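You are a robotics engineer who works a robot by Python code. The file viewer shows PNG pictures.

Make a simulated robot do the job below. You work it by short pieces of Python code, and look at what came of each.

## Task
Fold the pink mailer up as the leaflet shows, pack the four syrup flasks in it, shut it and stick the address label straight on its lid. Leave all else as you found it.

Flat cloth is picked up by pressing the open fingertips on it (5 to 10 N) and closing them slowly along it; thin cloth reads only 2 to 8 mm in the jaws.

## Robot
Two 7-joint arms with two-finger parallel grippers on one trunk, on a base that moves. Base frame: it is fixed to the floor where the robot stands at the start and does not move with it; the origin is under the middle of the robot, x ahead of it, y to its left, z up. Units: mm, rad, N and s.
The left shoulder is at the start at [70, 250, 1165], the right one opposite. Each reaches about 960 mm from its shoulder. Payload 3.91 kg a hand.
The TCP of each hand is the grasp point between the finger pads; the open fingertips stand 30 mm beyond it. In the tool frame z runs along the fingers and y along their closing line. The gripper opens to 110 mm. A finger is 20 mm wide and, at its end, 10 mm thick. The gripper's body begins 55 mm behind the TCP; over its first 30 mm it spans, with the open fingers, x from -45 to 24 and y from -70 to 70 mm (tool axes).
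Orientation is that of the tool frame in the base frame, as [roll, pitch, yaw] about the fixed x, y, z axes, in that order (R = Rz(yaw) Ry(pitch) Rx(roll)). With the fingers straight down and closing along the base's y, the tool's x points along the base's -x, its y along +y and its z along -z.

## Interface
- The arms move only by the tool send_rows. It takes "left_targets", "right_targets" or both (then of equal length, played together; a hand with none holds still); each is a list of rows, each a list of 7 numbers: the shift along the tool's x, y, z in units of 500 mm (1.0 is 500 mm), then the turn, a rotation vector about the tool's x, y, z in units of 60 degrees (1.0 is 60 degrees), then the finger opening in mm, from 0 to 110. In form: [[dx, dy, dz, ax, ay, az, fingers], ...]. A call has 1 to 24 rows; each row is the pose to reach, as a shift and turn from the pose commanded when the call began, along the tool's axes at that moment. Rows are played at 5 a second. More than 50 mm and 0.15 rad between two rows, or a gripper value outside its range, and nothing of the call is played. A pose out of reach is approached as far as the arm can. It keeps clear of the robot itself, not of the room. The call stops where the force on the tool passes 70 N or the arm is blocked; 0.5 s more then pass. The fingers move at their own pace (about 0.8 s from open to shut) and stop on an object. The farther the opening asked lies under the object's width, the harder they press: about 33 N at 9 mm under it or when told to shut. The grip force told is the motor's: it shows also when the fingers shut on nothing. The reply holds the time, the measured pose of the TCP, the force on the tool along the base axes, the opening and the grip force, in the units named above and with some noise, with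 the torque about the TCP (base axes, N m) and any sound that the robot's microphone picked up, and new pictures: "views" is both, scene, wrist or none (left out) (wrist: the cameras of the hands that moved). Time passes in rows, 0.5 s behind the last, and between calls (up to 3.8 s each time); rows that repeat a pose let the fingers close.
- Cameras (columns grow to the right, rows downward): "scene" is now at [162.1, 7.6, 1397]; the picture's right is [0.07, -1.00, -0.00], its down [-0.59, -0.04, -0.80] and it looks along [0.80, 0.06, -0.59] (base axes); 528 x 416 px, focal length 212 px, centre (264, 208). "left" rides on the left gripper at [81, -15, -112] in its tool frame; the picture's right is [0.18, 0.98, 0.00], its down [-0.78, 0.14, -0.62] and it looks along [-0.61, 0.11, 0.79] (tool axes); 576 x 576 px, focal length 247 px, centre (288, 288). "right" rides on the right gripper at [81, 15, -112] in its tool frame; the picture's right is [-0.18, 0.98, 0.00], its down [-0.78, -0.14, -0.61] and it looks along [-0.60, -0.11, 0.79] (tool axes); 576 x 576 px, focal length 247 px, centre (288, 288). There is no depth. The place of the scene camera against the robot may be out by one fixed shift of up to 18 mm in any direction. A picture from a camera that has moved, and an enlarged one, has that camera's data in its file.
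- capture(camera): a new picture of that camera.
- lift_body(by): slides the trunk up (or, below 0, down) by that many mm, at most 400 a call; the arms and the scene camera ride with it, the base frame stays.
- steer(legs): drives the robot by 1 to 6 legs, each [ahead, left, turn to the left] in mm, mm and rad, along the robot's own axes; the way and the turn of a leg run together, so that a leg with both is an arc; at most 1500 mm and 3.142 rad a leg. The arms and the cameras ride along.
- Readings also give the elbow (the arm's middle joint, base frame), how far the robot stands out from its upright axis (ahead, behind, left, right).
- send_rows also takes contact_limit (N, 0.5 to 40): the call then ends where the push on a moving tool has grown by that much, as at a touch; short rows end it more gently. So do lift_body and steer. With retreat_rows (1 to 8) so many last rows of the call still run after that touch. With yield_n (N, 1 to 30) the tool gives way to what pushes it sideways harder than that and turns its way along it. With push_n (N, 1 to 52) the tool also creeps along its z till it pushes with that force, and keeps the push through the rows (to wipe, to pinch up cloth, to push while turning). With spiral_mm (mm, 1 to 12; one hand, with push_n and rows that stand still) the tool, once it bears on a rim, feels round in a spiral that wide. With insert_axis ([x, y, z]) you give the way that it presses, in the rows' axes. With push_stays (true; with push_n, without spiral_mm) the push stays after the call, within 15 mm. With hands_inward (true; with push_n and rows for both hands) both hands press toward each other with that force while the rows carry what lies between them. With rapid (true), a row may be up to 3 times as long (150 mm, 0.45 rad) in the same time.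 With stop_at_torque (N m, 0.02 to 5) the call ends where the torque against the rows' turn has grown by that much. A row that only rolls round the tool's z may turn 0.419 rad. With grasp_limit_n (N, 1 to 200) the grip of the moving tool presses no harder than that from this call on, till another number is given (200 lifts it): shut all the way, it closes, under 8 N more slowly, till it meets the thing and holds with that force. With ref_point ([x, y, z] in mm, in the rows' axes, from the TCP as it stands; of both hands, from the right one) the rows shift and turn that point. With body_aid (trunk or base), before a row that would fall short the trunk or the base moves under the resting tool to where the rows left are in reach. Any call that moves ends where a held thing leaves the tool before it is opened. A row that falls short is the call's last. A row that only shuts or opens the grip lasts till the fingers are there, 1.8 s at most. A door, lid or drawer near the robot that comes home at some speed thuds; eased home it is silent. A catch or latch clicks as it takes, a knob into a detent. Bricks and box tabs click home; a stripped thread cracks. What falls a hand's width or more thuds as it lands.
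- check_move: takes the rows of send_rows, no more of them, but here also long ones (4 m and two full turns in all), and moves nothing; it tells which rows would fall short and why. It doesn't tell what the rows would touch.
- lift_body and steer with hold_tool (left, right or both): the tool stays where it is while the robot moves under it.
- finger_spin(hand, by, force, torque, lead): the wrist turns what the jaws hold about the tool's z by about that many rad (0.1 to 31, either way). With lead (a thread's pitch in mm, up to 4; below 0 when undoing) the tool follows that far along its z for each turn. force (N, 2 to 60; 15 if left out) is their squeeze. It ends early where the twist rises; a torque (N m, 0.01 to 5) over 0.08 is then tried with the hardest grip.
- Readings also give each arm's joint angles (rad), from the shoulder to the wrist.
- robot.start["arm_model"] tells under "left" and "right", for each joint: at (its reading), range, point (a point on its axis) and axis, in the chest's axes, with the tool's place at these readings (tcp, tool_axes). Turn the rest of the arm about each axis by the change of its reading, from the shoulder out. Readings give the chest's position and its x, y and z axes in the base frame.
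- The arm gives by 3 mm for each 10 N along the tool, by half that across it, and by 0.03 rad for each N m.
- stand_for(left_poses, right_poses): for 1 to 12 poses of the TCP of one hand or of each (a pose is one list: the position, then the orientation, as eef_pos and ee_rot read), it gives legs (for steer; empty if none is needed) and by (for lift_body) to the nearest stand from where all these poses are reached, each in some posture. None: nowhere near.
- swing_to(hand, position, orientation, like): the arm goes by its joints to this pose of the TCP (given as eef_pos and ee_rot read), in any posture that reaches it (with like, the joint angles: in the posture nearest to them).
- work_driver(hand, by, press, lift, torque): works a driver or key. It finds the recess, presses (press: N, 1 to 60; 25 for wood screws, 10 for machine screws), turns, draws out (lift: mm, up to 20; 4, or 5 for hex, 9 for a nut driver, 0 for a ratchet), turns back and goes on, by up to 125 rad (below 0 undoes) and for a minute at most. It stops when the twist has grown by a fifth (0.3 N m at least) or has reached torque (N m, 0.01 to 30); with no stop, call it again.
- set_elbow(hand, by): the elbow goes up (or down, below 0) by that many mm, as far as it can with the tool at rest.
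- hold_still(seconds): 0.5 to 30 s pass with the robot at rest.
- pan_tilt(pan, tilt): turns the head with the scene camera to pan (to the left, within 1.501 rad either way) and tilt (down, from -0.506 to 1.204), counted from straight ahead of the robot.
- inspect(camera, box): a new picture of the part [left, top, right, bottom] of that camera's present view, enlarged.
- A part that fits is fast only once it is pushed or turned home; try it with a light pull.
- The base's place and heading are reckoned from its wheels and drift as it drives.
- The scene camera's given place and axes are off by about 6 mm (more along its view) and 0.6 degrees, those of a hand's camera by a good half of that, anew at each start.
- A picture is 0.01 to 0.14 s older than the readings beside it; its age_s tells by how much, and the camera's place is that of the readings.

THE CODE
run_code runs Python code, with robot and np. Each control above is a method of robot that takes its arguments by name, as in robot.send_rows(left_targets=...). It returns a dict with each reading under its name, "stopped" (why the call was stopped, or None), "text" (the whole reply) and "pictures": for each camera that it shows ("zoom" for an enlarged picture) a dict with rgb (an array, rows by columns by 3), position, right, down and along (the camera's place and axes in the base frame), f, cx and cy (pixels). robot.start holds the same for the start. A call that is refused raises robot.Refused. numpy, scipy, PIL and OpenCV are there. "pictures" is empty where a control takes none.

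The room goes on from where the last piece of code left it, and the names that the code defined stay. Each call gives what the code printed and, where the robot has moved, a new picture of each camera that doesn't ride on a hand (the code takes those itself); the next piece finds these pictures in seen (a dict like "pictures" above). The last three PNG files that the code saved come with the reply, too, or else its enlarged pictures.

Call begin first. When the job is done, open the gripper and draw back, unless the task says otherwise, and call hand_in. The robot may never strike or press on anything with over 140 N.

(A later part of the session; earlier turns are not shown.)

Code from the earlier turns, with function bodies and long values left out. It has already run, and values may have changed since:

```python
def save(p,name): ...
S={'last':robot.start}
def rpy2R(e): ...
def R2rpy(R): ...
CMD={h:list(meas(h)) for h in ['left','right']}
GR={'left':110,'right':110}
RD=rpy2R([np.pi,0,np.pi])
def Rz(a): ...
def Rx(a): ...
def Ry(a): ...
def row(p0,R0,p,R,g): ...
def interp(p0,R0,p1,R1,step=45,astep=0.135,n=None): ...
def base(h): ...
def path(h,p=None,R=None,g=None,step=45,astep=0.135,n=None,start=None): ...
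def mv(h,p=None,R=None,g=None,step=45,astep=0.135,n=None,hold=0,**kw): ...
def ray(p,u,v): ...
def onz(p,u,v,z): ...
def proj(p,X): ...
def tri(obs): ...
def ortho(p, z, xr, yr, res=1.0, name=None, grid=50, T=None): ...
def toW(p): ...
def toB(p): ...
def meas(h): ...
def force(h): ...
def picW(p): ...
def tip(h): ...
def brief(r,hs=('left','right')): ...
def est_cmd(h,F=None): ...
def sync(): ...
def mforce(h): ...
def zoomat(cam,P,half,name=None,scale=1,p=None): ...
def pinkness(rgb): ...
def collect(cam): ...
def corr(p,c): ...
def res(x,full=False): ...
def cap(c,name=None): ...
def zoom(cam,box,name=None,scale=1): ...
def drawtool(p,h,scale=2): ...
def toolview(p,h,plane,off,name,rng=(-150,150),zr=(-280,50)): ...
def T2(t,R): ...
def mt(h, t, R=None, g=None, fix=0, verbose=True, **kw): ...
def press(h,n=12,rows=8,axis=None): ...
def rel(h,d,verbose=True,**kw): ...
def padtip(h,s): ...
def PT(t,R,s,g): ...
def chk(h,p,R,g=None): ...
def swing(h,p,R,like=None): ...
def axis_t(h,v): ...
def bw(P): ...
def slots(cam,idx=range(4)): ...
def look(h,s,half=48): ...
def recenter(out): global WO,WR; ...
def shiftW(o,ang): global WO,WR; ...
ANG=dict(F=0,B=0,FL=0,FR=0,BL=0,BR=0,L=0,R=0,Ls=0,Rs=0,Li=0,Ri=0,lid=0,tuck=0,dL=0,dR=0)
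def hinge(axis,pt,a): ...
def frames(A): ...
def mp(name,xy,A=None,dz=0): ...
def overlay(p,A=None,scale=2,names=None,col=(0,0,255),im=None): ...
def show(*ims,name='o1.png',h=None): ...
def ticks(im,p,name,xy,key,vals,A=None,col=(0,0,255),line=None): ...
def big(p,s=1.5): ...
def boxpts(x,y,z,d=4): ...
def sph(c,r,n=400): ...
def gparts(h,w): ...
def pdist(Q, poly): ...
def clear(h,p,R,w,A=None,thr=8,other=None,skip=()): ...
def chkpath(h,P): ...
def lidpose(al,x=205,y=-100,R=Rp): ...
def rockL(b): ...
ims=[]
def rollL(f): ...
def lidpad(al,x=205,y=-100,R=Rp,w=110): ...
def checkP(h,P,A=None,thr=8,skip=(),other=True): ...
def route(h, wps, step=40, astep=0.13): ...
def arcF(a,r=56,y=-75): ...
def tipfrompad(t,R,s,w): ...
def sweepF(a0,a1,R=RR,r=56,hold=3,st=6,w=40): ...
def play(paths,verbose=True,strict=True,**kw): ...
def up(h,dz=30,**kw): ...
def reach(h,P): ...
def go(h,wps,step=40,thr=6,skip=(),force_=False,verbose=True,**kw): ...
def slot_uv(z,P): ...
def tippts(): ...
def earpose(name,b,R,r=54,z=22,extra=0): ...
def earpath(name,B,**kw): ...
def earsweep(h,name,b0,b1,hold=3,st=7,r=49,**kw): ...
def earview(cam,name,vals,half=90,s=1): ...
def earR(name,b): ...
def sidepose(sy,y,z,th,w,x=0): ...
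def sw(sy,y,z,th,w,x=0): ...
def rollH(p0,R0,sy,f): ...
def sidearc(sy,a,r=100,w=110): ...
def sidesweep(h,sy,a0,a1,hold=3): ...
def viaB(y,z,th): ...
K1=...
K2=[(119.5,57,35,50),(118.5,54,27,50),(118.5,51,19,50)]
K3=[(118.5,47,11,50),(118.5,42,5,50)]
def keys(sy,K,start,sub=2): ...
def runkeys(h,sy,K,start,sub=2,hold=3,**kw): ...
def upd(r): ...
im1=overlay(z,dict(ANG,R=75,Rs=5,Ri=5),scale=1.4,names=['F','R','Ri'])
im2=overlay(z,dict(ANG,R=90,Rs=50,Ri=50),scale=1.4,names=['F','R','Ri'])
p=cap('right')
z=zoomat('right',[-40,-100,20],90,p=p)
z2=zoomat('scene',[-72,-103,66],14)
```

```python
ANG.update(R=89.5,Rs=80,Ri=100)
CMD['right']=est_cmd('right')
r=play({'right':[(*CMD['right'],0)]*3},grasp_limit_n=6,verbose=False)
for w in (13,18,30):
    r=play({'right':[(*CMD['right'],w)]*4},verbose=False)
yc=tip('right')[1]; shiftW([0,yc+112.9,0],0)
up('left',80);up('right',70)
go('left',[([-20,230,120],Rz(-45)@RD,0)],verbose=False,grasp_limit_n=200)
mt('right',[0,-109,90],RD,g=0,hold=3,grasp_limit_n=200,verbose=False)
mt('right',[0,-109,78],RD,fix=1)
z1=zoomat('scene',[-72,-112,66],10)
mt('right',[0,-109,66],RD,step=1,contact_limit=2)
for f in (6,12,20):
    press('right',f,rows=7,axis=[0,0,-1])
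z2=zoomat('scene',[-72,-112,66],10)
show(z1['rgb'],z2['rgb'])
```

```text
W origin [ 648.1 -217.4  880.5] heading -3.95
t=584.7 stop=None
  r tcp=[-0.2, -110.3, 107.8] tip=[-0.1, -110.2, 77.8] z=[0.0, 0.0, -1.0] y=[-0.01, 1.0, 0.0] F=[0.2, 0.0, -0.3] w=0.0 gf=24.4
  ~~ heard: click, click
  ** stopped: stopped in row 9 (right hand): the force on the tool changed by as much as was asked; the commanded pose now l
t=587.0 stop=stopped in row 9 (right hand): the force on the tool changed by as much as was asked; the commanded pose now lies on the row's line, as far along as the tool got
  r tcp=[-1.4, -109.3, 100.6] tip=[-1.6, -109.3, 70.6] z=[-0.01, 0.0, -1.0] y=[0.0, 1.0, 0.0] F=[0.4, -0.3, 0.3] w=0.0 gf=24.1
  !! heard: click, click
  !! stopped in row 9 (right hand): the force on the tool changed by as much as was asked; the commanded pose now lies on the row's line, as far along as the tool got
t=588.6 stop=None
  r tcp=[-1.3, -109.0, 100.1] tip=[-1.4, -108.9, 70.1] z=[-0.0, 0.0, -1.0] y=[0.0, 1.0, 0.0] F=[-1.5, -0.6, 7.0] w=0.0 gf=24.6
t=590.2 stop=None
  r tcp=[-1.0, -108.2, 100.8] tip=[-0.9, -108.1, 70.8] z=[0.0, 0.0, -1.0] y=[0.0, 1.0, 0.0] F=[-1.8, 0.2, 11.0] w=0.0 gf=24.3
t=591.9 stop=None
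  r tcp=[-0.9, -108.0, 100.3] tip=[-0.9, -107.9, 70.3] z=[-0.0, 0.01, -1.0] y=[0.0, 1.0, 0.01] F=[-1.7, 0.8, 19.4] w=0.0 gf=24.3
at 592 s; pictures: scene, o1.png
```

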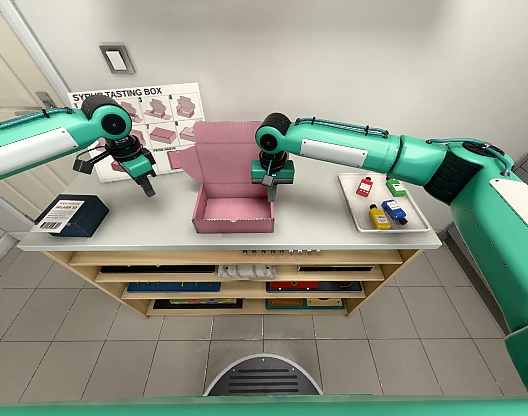

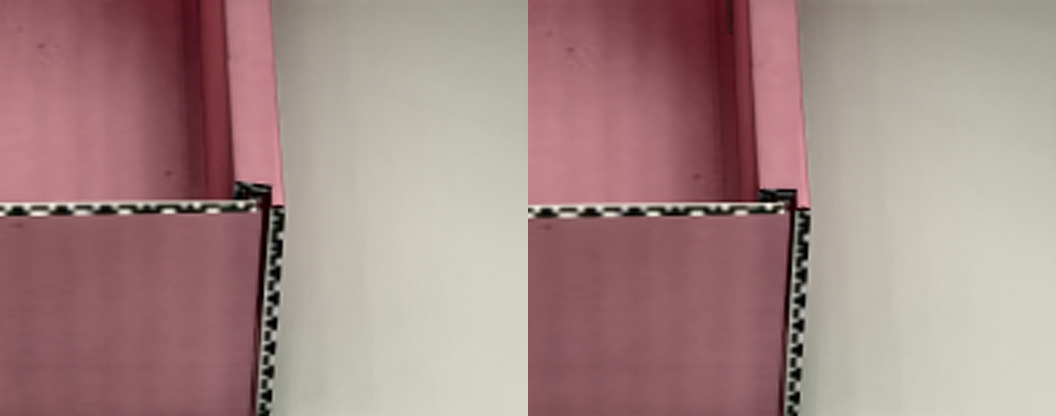

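```python
ANG.update(R=90,Rs=90,Ri=90)
up('right',40)
go('right',[([-10,-240,140],RD,0)],verbose=False)
go('left',[([0,160,110],RD,0),([0,109,90],RD,0)],verbose=False)
mt('left',[0,109,78],RD,fix=1)
z1=zoomat('scene',[-72,112,66],10)
mt('left',[0,109,66],RD,step=1,contact_limit=2,verbose=False)
for f in (6,14):
    press('left',f,rows=7,axis=[0,0,-1])
up('left',30)
z2=zoomat('scene',[-72,112,66],10)
z3=zoomat('scene',[0,0,66],55)
show(z1['rgb'],z2['rgb'],overlay(z3,dict(ANG,L=90,Ls=90,Li=90),scale=1,names=['F','B','Ls','Rs','lid']))
```

```text
t=598.6 stop=None
  l tcp=[-0.0, 108.8, 109.8] tip=[-0.0, 109.0, 79.8] z=[0.0, 0.0, -1.0] y=[0.0, 1.0, 0.0] F=[-0.3, -0.6, -0.2] w=0.1 gf=24.0
  ** stopped: stopped in row 11 (left hand): the force on the tool changed by as much as was asked; the commanded pose now l
  ~~ heard: click, click
t=602.9 stop=None
  l tcp=[0.9, 107.0, 99.6] tip=[0.9, 107.2, 69.6] z=[-0.0, 0.01, -1.0] y=[-0.01, 1.0, 0.01] F=[-1.1, 0.4, 6.5] w=0.1 gf=23.7
  !! heard: click, click
t=604.5 stop=None
  l tcp=[1.1, 107.1, 99.9] tip=[1.1, 107.3, 69.9] z=[-0.0, 0.01, -1.0] y=[-0.01, 1.0, 0.01] F=[-2.3, -0.8, 13.0] w=0.1 gf=23.6
at 605 s; pictures: scene, o1.png
```

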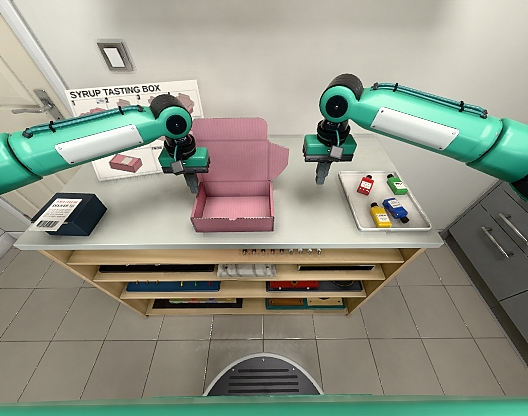

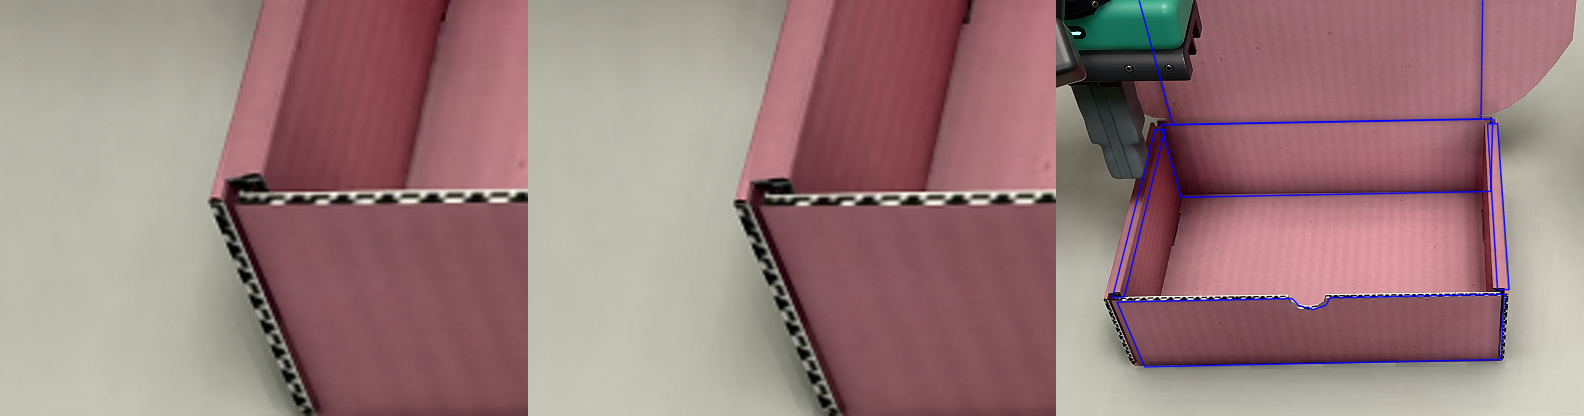

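```python
ANG.update(L=90,Ls=90,Li=90)
go('left',[([-40,230,160],RD,110)],verbose=False)
go('right',[([60,-440,130],RD,110)],verbose=False,hold=None) if False else go('right',[([70,-440,130],RD,110)],verbose=False)
upd(robot.hold_still(seconds=0.6))
pA=cap('right','r.png')
go('right',[([80,-560,130],RD,110)],verbose=False)
upd(robot.hold_still(seconds=0.6))
pB=cap('right')
a=ortho(pA,24,(-110,220),(-640,-360),0.4,grid=20);b=ortho(pB,24,(-110,220),(-640,-360),0.4,grid=20)
show(a,b); print(pA['position'],pB['position'])
```

```text
[  -9.0104863  -429.34144997  270.73130289] [   1.43623545 -545.68255751  268.81941759]
at 611 s; pictures: scene, r.png, o1.png
```

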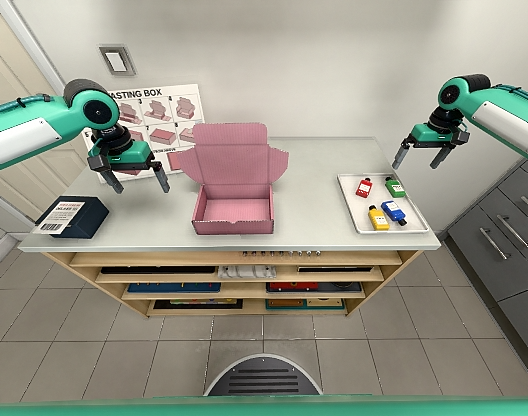

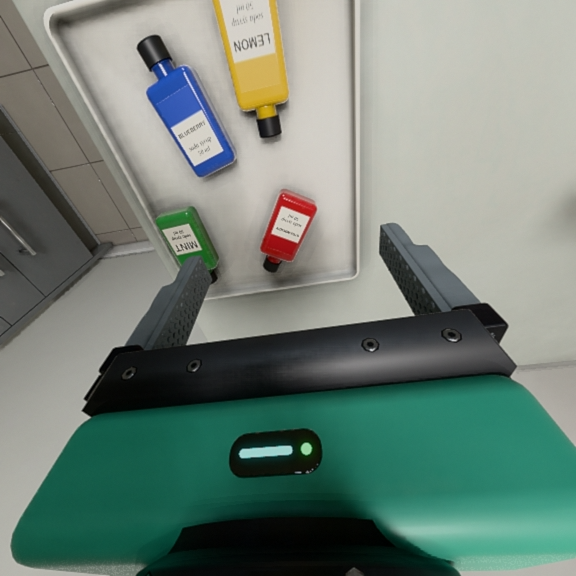

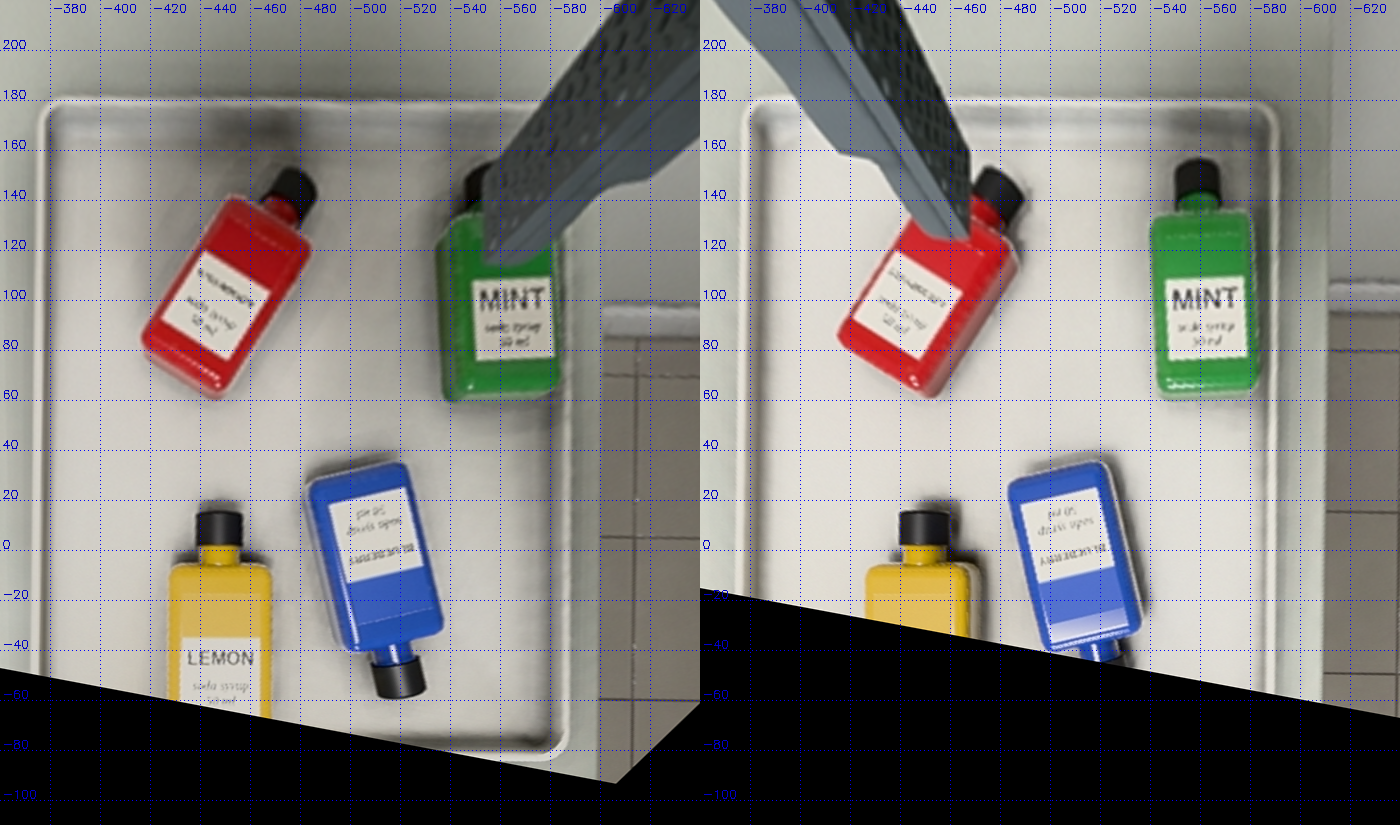

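```python
z3=zoomat('scene',[0,0,66],45)
imS=overlay(z3,scale=1.6,names=['F','B','Ls','Rs','floor'])
go('right',[([20,-470,110],RD,60)],verbose=False)
upd(robot.hold_still(seconds=0.6))
p=cap('right')
z=zoomat('right',[-25,-480,20],130,p=p)
a=ortho(z,25,(-110,60),(-560,-400),0.25,grid=20)
show(a,imS)
```

```text
at 613 s; pictures: scene, o1.png
```

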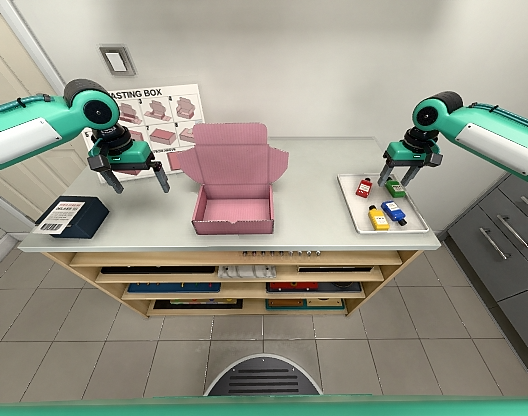

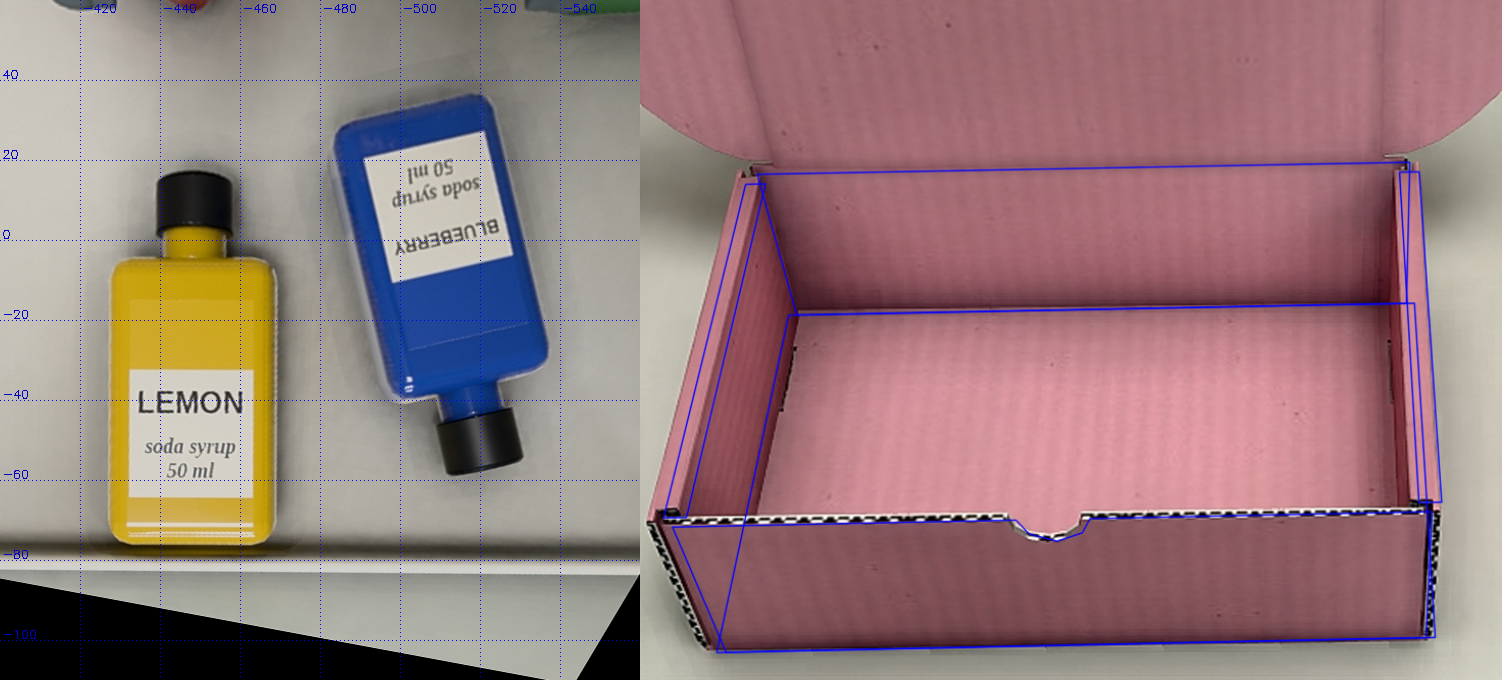

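```python
def pick(c,R,w,z=8,f=20):
    go('right',[([c[0],c[1],70],R,w)],verbose=False)
    mt('right',[c[0],c[1],38],R,g=w,fix=1,hold=1,verbose=False)
    r=mt('right',[c[0],c[1],z],R,step=5,contact_limit=4)
    if r['stopped']: raise RuntimeError('touched on the way down')
    CMD['right']=est_cmd('right')
    r=mv('right',g=0,hold=4,grasp_limit_n=f)
    t=tip('right')
    r=rel('right',[0,0,40],step=15)
    return t
t=pick([-38,-448],Rz(-0.5)@RD,56)
z=zoomat('right',tip('right'),140)
show(z['rgb'])
```

```text
t=616.4 stop=None
  r tcp=[-38.0, -448.5, 37.1] tip=[-38.0, -448.6, 7.1] z=[-0.0, -0.0, -1.0] y=[0.01, 1.0, -0.0] F=[0.1, -0.2, -0.2] w=55.8 gf=0.1
t=618.2 stop=None
  r tcp=[-38.2, -448.2, 37.2] tip=[-38.3, -448.3, 7.2] z=[-0.0, -0.0, -1.0] y=[0.01, 1.0, -0.0] F=[0.9, 0.2, 0.9] w=41.2 gf=19.0
t=619.2 stop=None
  r tcp=[-38.8, -447.0, 77.7] tip=[-39.0, -447.0, 47.7] z=[-0.01, -0.0, -1.0] y=[0.01, 1.0, -0.0] F=[-0.2, -0.2, 0.2] w=41.2 gf=19.1
at 619 s; pictures: scene, o1.png
```

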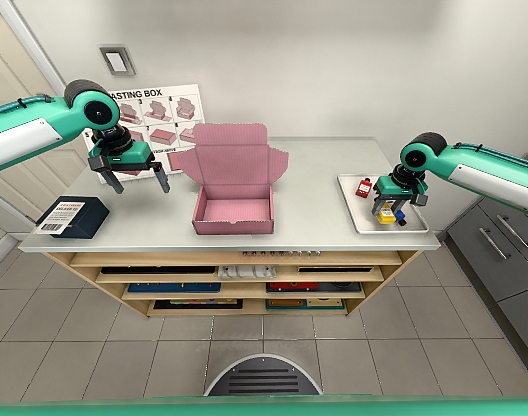

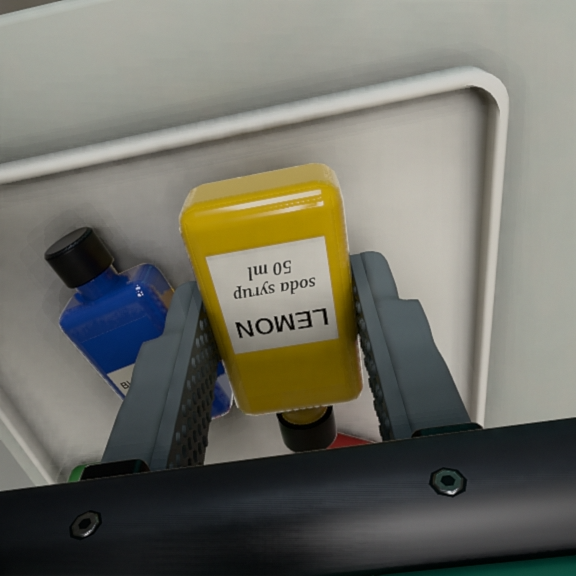

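```python
shiftW([1,0.5,0],-0.4)
go('left',[([-60,300,170],RD,110)],verbose=False)
def place(c,R,wopen,zt):
    g=GR['right']
    P=route('right',[(np.r_[tip('right')[:2],110],CMD['right'][1],g),([c[0]-8,-220,110],R,g),([c[0],c[1],110],R,g)],step=30)
    reach('right',P); r=play({'right':P},verbose=False)
    if r['stopped']: raise RuntimeError(r['stopped'])
    mt('right',[c[0],c[1],92],R,fix=1,verbose=False)
    print('clear',clear('right',T2([c[0],c[1],zt],R),R,wopen,thr=5))
    r=mt('right',[c[0],c[1],zt+8],R,step=5,contact_limit=4)
    if r['stopped']: raise RuntimeError('touched on the way down')
    r=mt('right',[c[0],c[1],zt-4],R,step=1.5,contact_limit=2.5)
    CMD['right']=est_cmd('right')
    r=mv('right',g=wopen,hold=3)
    t=tip('right')
    mt('right',[t[0],t[1],105],R,step=12)
place([-8,63],RD,48,7)
z=zoomat('scene',[0,0,30],45)
show(big(z,1.4))
```

```text
W origin [ 649.1 -217.   880.5] heading -4.35
clear [('tip+', 'floor', 4.6), ('fing+', 'Li', 4.0), ('tip-', 'floor', 4.6)]
t=630.4 stop=None
  r tcp=[-6.3, 62.6, 44.9] tip=[-6.4, 62.5, 14.9] z=[-0.0, -0.0, -1.0] y=[0.01, 1.0, -0.0] F=[-0.3, -0.2, -1.3] w=41.2 gf=19.4
  ** stopped: stopped in row 8 (right hand): the force on the tool changed by as much as was asked; the commanded pose now l
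t=632.4 stop=stopped in row 8 (right hand): the force on the tool changed by as much as was asked; the commanded pose now lies on the row's line, as far along as the tool got
  r tcp=[-7.1, 63.0, 36.4] tip=[-7.3, 62.9, 6.4] z=[-0.01, -0.0, -1.0] y=[0.0, 1.0, -0.0] F=[1.0, -0.2, -0.5] w=41.2 gf=18.7
  !! stopped in row 8 (right hand): the force on the tool changed by as much as was asked; the commanded pose now lies on the row's line, as far along as the tool got
t=633.6 stop=None
  r tcp=[-7.0, 62.7, 36.3] tip=[-7.2, 62.9, 6.3] z=[-0.01, 0.01, -1.0] y=[-0.0, 1.0, 0.01] F=[0.6, -0.9, 0.1] w=48.5 gf=0.0
t=635.8 stop=None
  r tcp=[-7.2, 62.0, 136.5] tip=[-7.1, 62.0, 106.5] z=[0.0, 0.0, -1.0] y=[-0.0, 1.0, 0.0] F=[-0.6, 0.2, 0.1] w=48.5 gf=0.1
at 636 s; pictures: scene, o1.png
```

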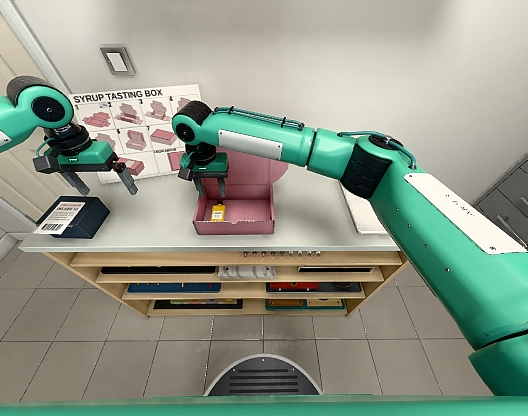

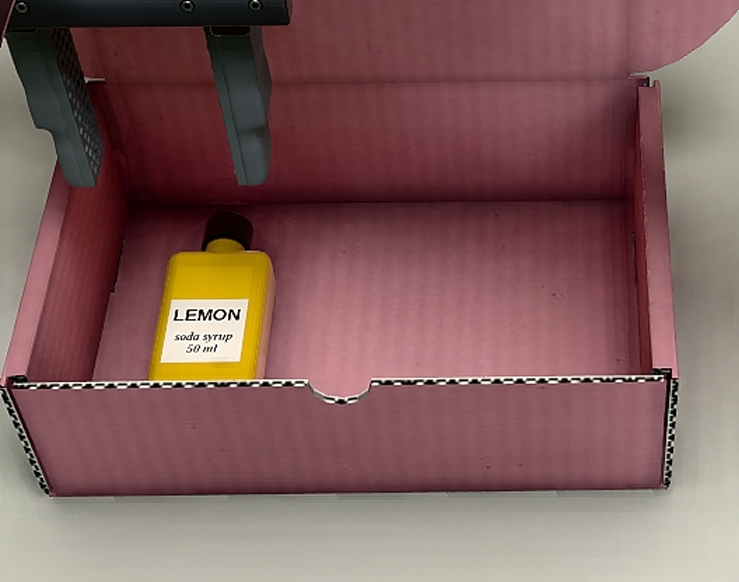

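```python
def hover(c,ang,w=104):
    R=Rz(90+ang)@RD
    go('right',[([c[0],c[1],75],R,w)],verbose=False)
    mt('right',[c[0],c[1],60],R,fix=1,hold=2,verbose=False)
    p=cap('right')
    im=ortho(p,25,(-80,80),(-60,60),0.25,grid=10,T=(np.array([c[0],c[1],0.]),Rz(ang)))
    return im
go('right',[([-8,-220,120],RD,104),([-8,-400,110],Rz(60)@RD,104)],verbose=False)
show(hover([-9.4,-512.6],11.8))
```

```text
at 643 s; pictures: scene, o1.png
```

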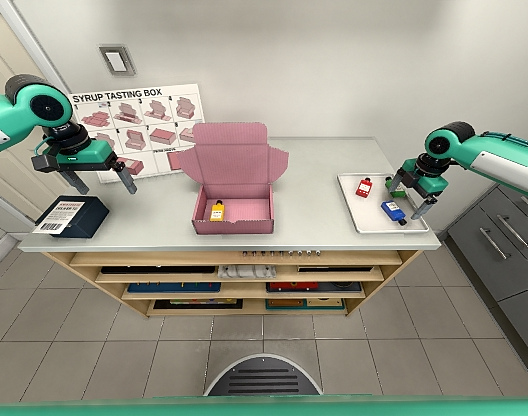

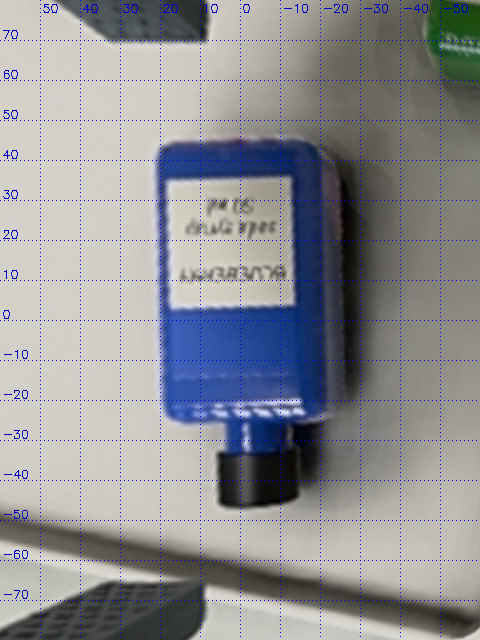

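```python
c=np.array([-9.4,-512.6,0])+Rz(11.8)@np.array([0,1.5,0])
t=pick(c,Rz(90+12.5)@RD,101,z=9,f=18)
z=zoomat('right',tip('right'),170)
show(z['rgb'])
```

```text
t=647.1 stop=None
  r tcp=[-9.7, -511.0, 37.6] tip=[-9.8, -510.9, 7.6] z=[-0.0, 0.0, -1.0] y=[-0.98, -0.22, 0.0] F=[-0.2, 0.8, 0.7] w=101.3 gf=0.0
t=648.7 stop=None
  r tcp=[-10.0, -511.1, 37.7] tip=[-10.0, -511.0, 7.7] z=[0.0, 0.0, -1.0] y=[-0.98, -0.22, -0.0] F=[0.1, 0.1, 0.1] w=92.5 gf=15.4
t=649.8 stop=None
  r tcp=[-9.7, -510.0, 79.4] tip=[-9.6, -509.9, 49.4] z=[0.0, 0.0, -1.0] y=[-0.98, -0.22, -0.0] F=[0.4, 0.0, -0.4] w=92.5 gf=16.1
at 650 s; pictures: scene, o1.png
```

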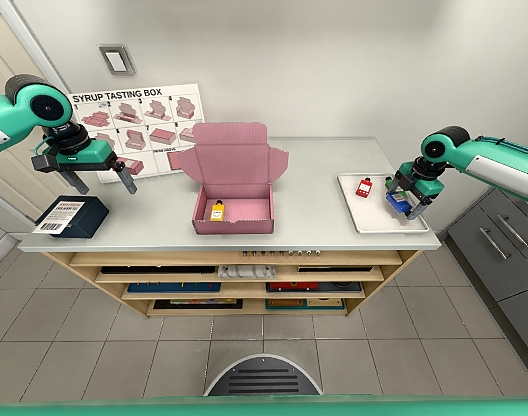

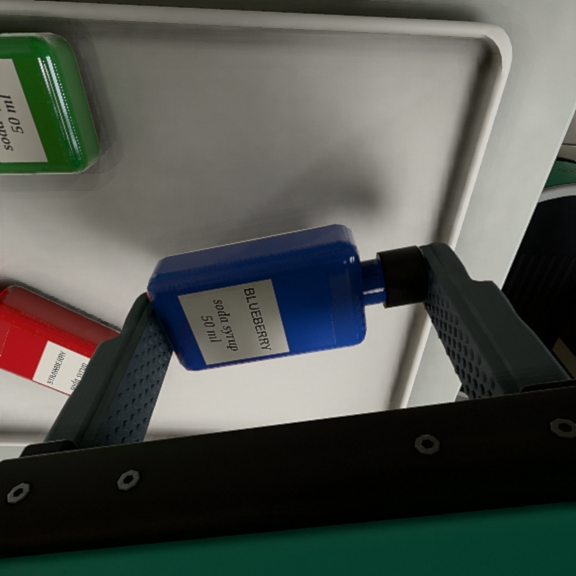

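```python
RRv=Rz(90)@RD
print(clear('right',T2([-4,-140,110],RRv),RRv,93,thr=15),clear('right',T2([-1,18,60],RRv),RRv,99,thr=15))
place([-1,18],RRv,99,7.5)
p=cap('right')
show(ortho(p,24,(-90,90),(-120,120),0.33,grid=20))
```

```text
[] [('tip+', 'F', 13.1), ('fing-', 'lid', 12.1)]
clear []
t=659.8 stop=None
  r tcp=[-3.3, 14.7, 46.5] tip=[-3.2, 14.6, 16.5] z=[0.0, -0.01, -1.0] y=[-1.0, 0.0, -0.0] F=[-0.2, 0.2, -1.3] w=92.5 gf=15.8
  ** stopped: stopped in row 10 (right hand): the force on the tool changed by as much as was asked; the commanded pose now 
t=662.3 stop=stopped in row 10 (right hand): the force on the tool changed by as much as was asked; the commanded pose now lies on the row's line, as far along as the tool got
  r tcp=[-1.5, 18.4, 38.1] tip=[-1.5, 18.5, 8.1] z=[0.0, 0.0, -1.0] y=[-1.0, -0.0, -0.0] F=[0.7, 0.6, -0.8] w=92.5 gf=16.0
  !! stopped in row 10 (right hand): the force on the tool changed by as much as was asked; the commanded pose now lies on the row's line, as far along as the tool got
t=663.4 stop=None
  r tcp=[-1.3, 18.1, 37.3] tip=[-1.4, 18.2, 7.3] z=[-0.0, 0.0, -1.0] y=[-1.0, -0.0, 0.0] F=[-0.0, 0.1, 0.2] w=99.4 gf=0.1
t=665.6 stop=None
  r tcp=[-2.9, 16.8, 135.3] tip=[-3.0, 16.9, 105.3] z=[-0.0, 0.0, -1.0] y=[-1.0, -0.0, 0.0] F=[-0.3, -1.0, -0.7] w=99.4 gf=0.0
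at 666 s; pictures: scene, o1.png
```

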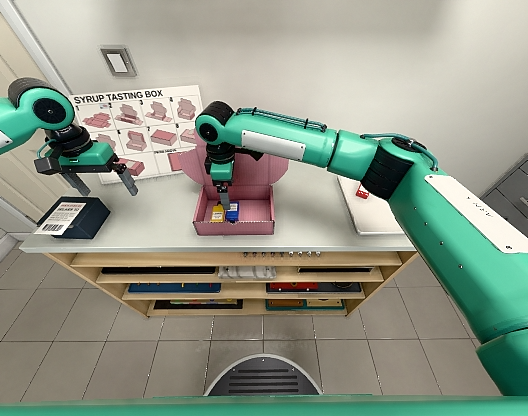

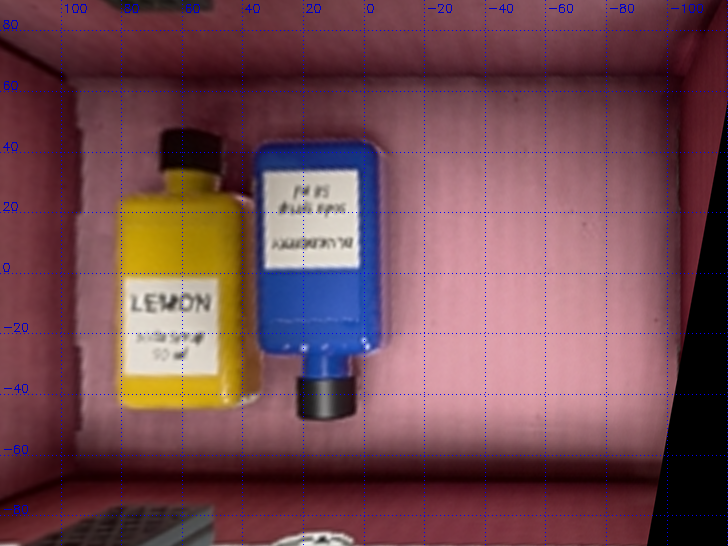

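```python
def place(c,R,wopen,zt):
    g=GR['right']
    P=route('right',[(np.r_[tip('right')[:2],110],CMD['right'][1],g),([c[0]-8,-230,110],R,g),([c[0]-2,c[1],110],R,g)],step=30)
    reach('right',P); r=play({'right':P},verbose=False)
    if r['stopped']: raise RuntimeError(r['stopped'])
    mt('right',[c[0],c[1],92],R,fix=1,verbose=False)
    print('clear',clear('right',T2([c[0],c[1],zt],R),R,wopen,thr=4))
    for dz,st in ((28,6),(8,4)):
        r=mt('right',[c[0],c[1],zt+dz],R,step=st,contact_limit=4)
        if r['stopped']: raise RuntimeError('touched on the way down')
    r=mt('right',[c[0],c[1],zt-4],R,step=1.5,contact_limit=2.5,verbose=False)
    CMD['right']=est_cmd('right')
    r=mv('right',g=wopen,hold=3)
    t=tip('right')
    mt('right',[t[0],t[1],105],R,step=12,verbose=False)
go('right',[([-8,-230,115],RRv,104),([60,-400,110],Rz(70)@RD,104)],verbose=False)
show(hover([113.2,-455.2],-30.6))
```

```text
at 672 s; pictures: scene, o1.png
```

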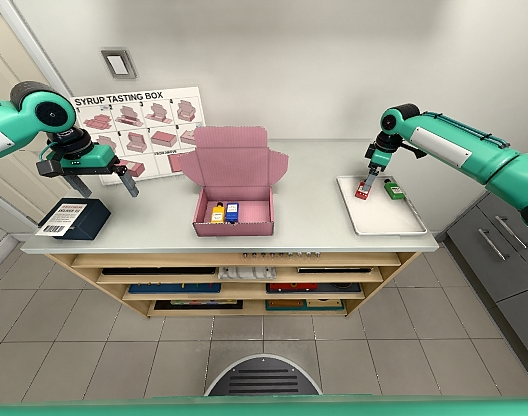

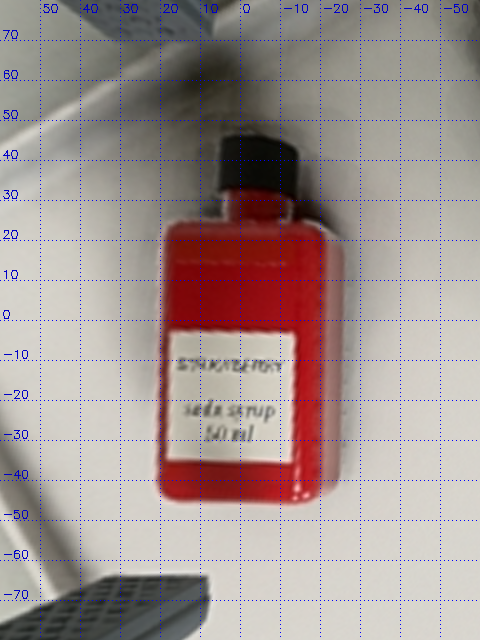

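```python
c=np.array([113.2,-455.2,0])+Rz(-30.6)@np.array([0.5,1.5,0])
t=pick(c,Rz(90-31.2)@RD,102,z=9,f=18)
assert 88<S['last']['right_grip_width']<96
place([0,-27.5],RRv,99,7.8)
p=cap('right')
im1=ortho(p,24,(-90,90),(-120,120),0.33,grid=20)
go('right',[([-8,-230,115],RRv,104),([80,-480,110],RRv,104)],verbose=False)
show(im1,hover([112.9,-560.2],1.4))
```

```text
t=675.3 stop=None
  r tcp=[115.5, -454.9, 38.4] tip=[115.5, -455.2, 8.4] z=[-0.0, -0.01, -1.0] y=[-0.86, 0.52, -0.0] F=[0.1, -1.1, -1.1] w=101.6 gf=0.0
t=676.9 stop=None
  r tcp=[116.0, -454.8, 38.4] tip=[115.9, -455.1, 8.4] z=[-0.0, -0.01, -1.0] y=[-0.86, 0.52, -0.0] F=[0.2, -0.7, 1.2] w=92.5 gf=15.6
t=677.9 stop=None
  r tcp=[114.5, -453.7, 79.1] tip=[114.4, -453.9, 49.1] z=[-0.0, -0.01, -1.0] y=[-0.86, 0.52, -0.0] F=[0.1, 0.3, -1.0] w=92.5 gf=15.3
clear []
t=686.1 stop=None
  r tcp=[0.1, -28.6, 64.7] tip=[0.1, -28.6, 34.7] z=[-0.0, 0.0, -1.0] y=[-1.0, 0.0, 0.0] F=[-0.6, -0.3, -1.1] w=92.5 gf=15.0
t=688.2 stop=None
  r tcp=[0.6, -26.8, 45.1] tip=[0.5, -26.8, 15.1] z=[-0.0, 0.0, -1.0] y=[-1.0, 0.0, 0.0] F=[1.1, 0.8, -0.4] w=92.5 gf=15.5
  ** stopped: stopped in row 8 (right hand): the force on the tool changed by as much as was asked; the commanded pose now l
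t=691.4 stop=None
  r tcp=[-0.4, -28.0, 37.7] tip=[-0.4, -28.2, 7.7] z=[0.0, -0.01, -1.0] y=[-1.0, 0.0, -0.0] F=[-0.9, -0.7, 0.3] w=99.4 gf=0.0
at 700 s; pictures: scene, o1.png
```

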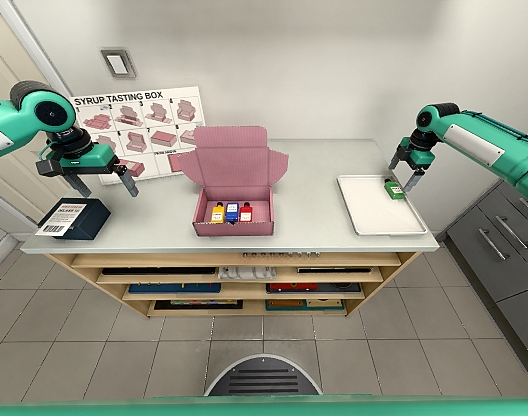

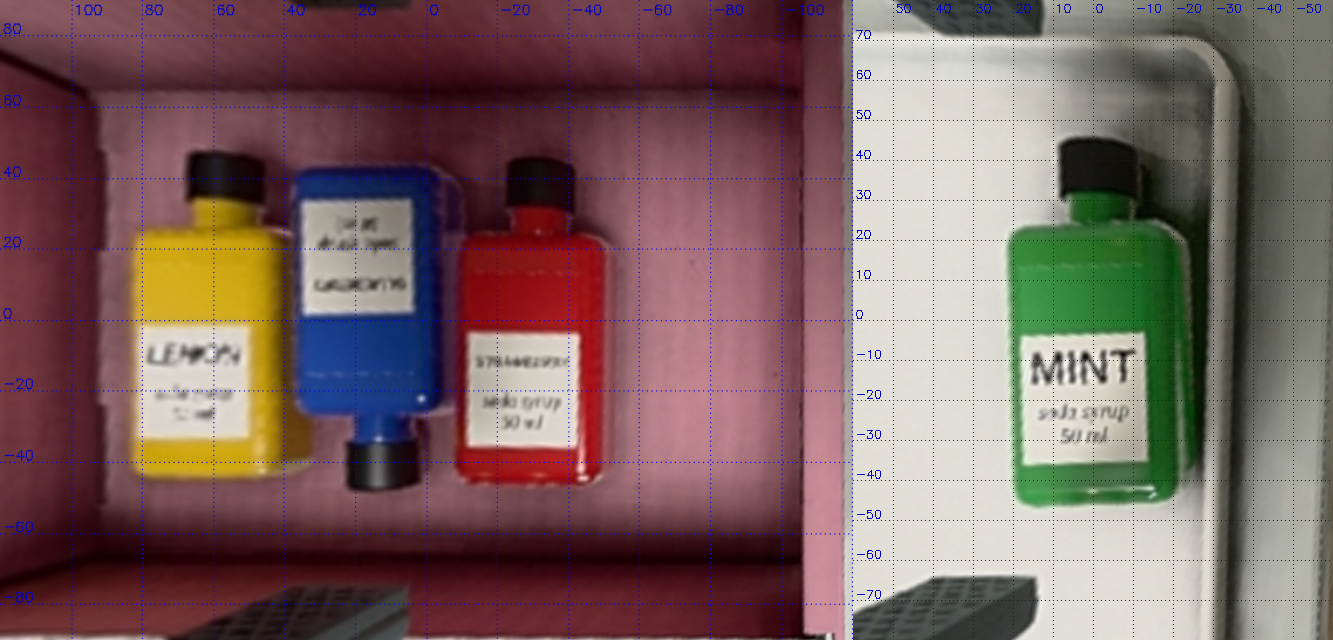

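```python
c=np.array([112.9,-560.2,0])+Rz(1.4)@np.array([0,2.3,0])
t=pick(c,Rz(90+2.7)@RD,102,z=9,f=18)
assert 88<S['last']['right_grip_width']<96
place([0,-72],RRv,99,7.8)
go('right',[([-15,-230,130],Rz(45)@RD,99)],verbose=False)
z=zoomat('scene',[0,0,90],75)
show(overlay(z,scale=1.8,names=['F','B','Ls','Rs','lid','dL','dR','tuck']))
```

```text
t=703.9 stop=None
  r tcp=[112.7, -558.1, 37.5] tip=[112.7, -558.3, 7.5] z=[-0.0, -0.01, -1.0] y=[-1.0, -0.05, 0.0] F=[0.2, 0.3, 0.0] w=101.3 gf=0.1
t=705.5 stop=None
  r tcp=[112.3, -558.3, 37.4] tip=[112.4, -558.5, 7.4] z=[0.0, -0.0, -1.0] y=[-1.0, -0.05, -0.0] F=[-0.2, 0.9, -0.2] w=92.4 gf=14.8
t=706.5 stop=None
  r tcp=[112.0, -558.5, 79.3] tip=[112.0, -558.6, 49.3] z=[0.0, -0.0, -1.0] y=[-1.0, -0.05, -0.0] F=[0.4, -0.3, -1.1] w=92.4 gf=15.2
clear []
t=716.0 stop=None
  r tcp=[-0.6, -74.2, 67.1] tip=[-0.7, -74.2, 37.1] z=[-0.0, -0.0, -1.0] y=[-1.0, 0.0, 0.0] F=[0.4, -0.2, -1.3] w=92.4 gf=15.1
t=717.6 stop=None
  r tcp=[1.0, -70.9, 43.5] tip=[1.0, -70.9, 13.5] z=[-0.0, -0.0, -1.0] y=[-1.0, 0.0, 0.0] F=[0.4, 0.2, -0.8] w=92.4 gf=15.5
  ** stopped: stopped in row 7 (right hand): the force on the tool changed by as much as was asked; the commanded pose now l
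t=720.7 stop=None
  r tcp=[-0.4, -71.7, 37.6] tip=[-0.3, -71.8, 7.6] z=[0.0, -0.0, -1.0] y=[-1.0, 0.0, -0.0] F=[0.0, -0.6, 0.5] w=99.5 gf=0.0
at 725 s; pictures: scene, o1.png
```

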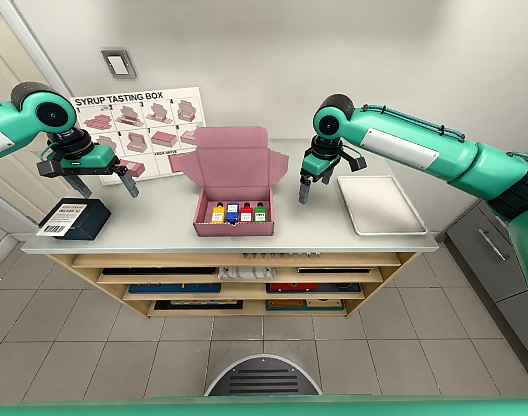

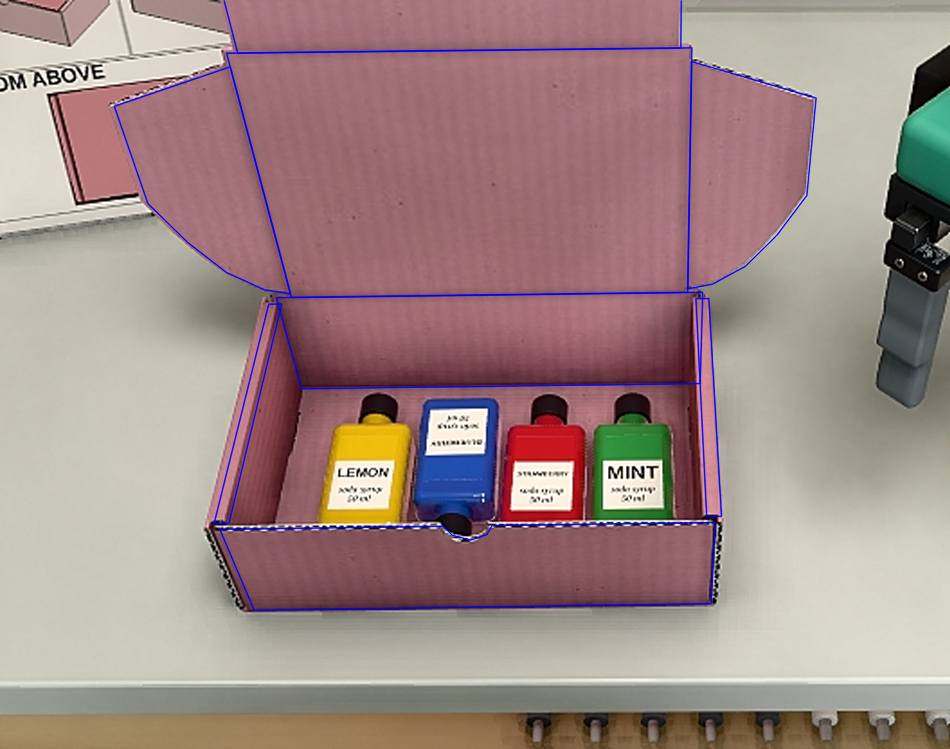

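```python
r=upd(robot.steer(legs=[[0,88,0]])); sync(); print(r['robot x, y, heading'], toW(np.r_[r['robot x, y, heading'][:2],0]))
go('right',[([-10,-60,150],RD,99),([5,-10,150],RD,99)],verbose=False)
upd(robot.hold_still(seconds=0.6))
p=cap('right')
def rimviews(cam,p,z=69.3,pts=((-72,112),(-72,-112),(72,112),(72,-112)),half=18):
    ims=[]
    for x,y in pts:
        zz=zoomat(cam,[x,y,z],48 if cam!='scene' else 14,p=p)
        ims.append(ortho(zz,z,(x-half,x+half),(y-half,y+half),0.1,grid=5)[:360,:360])
    return np.hstack(ims)
a=rimviews('right',p)
go('right',[([-20,-250,170],RD,99)],verbose=False)
go('left',[([-10,100,150],RD,99),([5,10,150],RD,99)],verbose=False)
upd(robot.hold_still(seconds=0.6))
b=rimviews('left',cap('left'))
go('left',[([-20,250,170],RD,99)],verbose=False)
show(np.vstack([a,b]))
```

```text
[56.2, -163.4, -0.073] [-595.2970958     8.40585505 -880.5       ]
at 737 s; pictures: scene, o1.png
```

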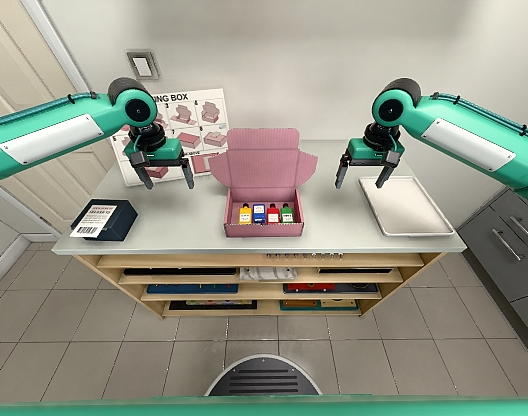

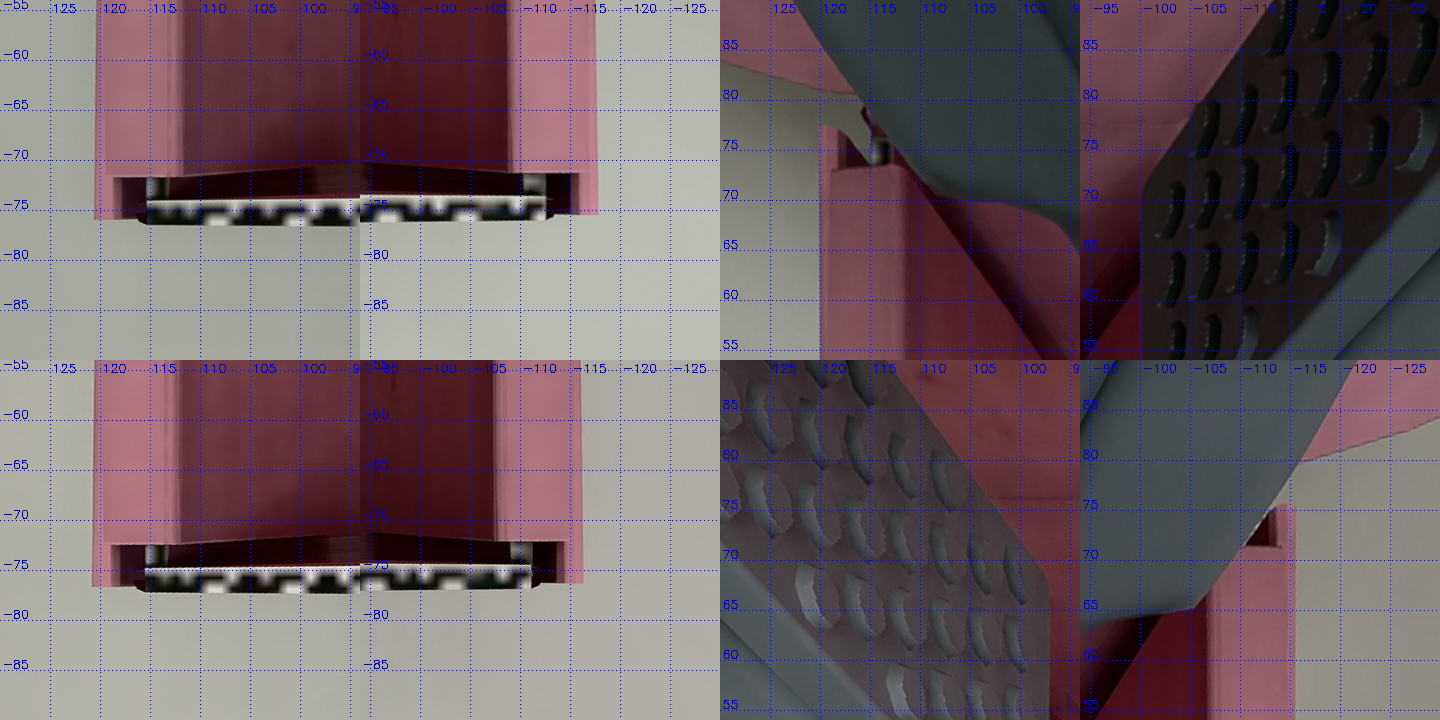

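```python
shiftW([0,1.9,0],0.1)
def dustpose(sy,beta,lid,kap=60,a=90,d=24,back=0,A=None):
    n='dL' if sy>0 else 'dR'
    B=dict(A or ANG); B[n]=beta; B['lid']=lid
    T=frames(B)[n]; k=np.radians(kap)
    z=np.array([-np.sin(k),-sy*np.cos(k),0]); x=np.array([-np.cos(k),sy*np.sin(k),0]); R=np.stack([x,np.cross(z,x),z],1)
    t=np.array([142.5+a,sy*(105+d),1.2])-back*z
    Rw=T[:3,:3]@R
    return T2(T[:3,:3]@t+T[:3,3],Rw),Rw
seq=[(b,0) for b in range(0,101,10)]+[(92,l) for l in range(0,60,7)]
for h,sy in (('left',1),('right',-1)):
    n='dL' if sy>0 else 'dR'
    P=[(*dustpose(sy,b,l),3) for b,l in seq]
    print(h,checkP(h,P,[dict(ANG,**{n:b,'lid':l}) for b,l in seq],thr=14,skip=(n,),other=False))
    CMD[h]=est_cmd(h)
    chkpath(h,[(*dustpose(sy,0,0,back=60),30)]+P[::2]+[P[-1],(*dustpose(sy,92,56,back=60),20)])
print([clear('left',*dustpose(1,b,l),3,thr=0,other=('right',*dustpose(-1,b,l),3)) for b,l in seq if b>=90][:4])
print(dustpose(1,92,56))
```

```text
W origin [ 649.3 -215.1  880.5] heading -4.25
left {('tip-', 'lid'): (11.9, 10), ('cam', 'table'): (6.0, 19)}
every row is in reach
right {('tip+', 'lid'): (11.9, 10), ('cam', 'table'): (5.9, 19)}
every row is in reach
[[], [], [], []]
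(array([-39.14104614, 103.63891963, 106.99176911]), array([[-0.11288941, -0.02075902,  0.99339068],
       [-0.03022385,  0.99939083,  0.01744975],
       [-0.99314777, -0.0280542 , -0.11344806]]))
at 737 s; pictures: scene
```

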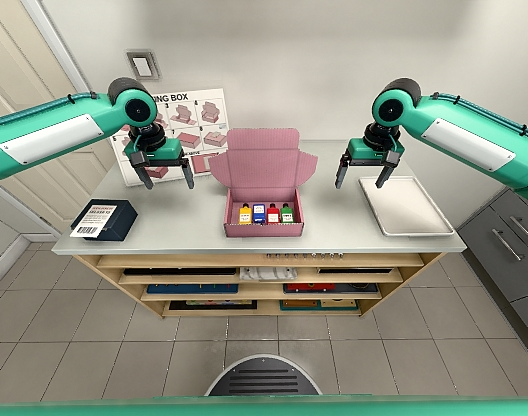

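```python
HS=(('left',1),('right',-1))
def tw(p,R,g): return (p+30*R[:,2],R,g)
for h,sy in HS:
    p,R=dustpose(sy,1,0,back=65)
    go(h,[([20,sy*230,230],R,34),tw(p,R,34)],verbose=False)
for h,sy in HS:
    p,R=dustpose(sy,1,0,back=55); mt(h,tw(p,R,34)[0],R,fix=1,verbose=False)
ims=[overlay(cap(h),scale=1.2,names=['lid','dL' if sy>0 else 'dR']) for h,sy in HS]
sync()
r=play({h:path(h,*dustpose(sy,1,0),g=34,step=8) for h,sy in HS})
ims+=[overlay(cap('right'),scale=1.2,names=['lid','dR'])]
show(*ims,h=520)
```

```text
** right SHORT by 7.1 mm 0.004 rad; joints [1.361, 0.644, -1.089, 1.403, 1.754, -1.559, -0.805]
Traceback (most recent call last):
  File "code104", line 5, in <module>
    go(h,[([20,sy*230,230],R,34),tw(p,R,34)],verbose=False)
    ~~^^^^^^^^^^^^^^^^^^^^^^^^^^^^^^^^^^^^^^^^^^^^^^^^^^^^^
  File "code58", line 22, in go
    return play({h:P},verbose=verbose,**kw)
  File "code58", line 4, in play
    if r.get('short') and strict: raise RuntimeError('fell short')
                                  ^^^^^^^^^^^^^^^^^^^^^^^^^^^^^^^^
RuntimeError: fell short
at 745 s; pictures: scene
```

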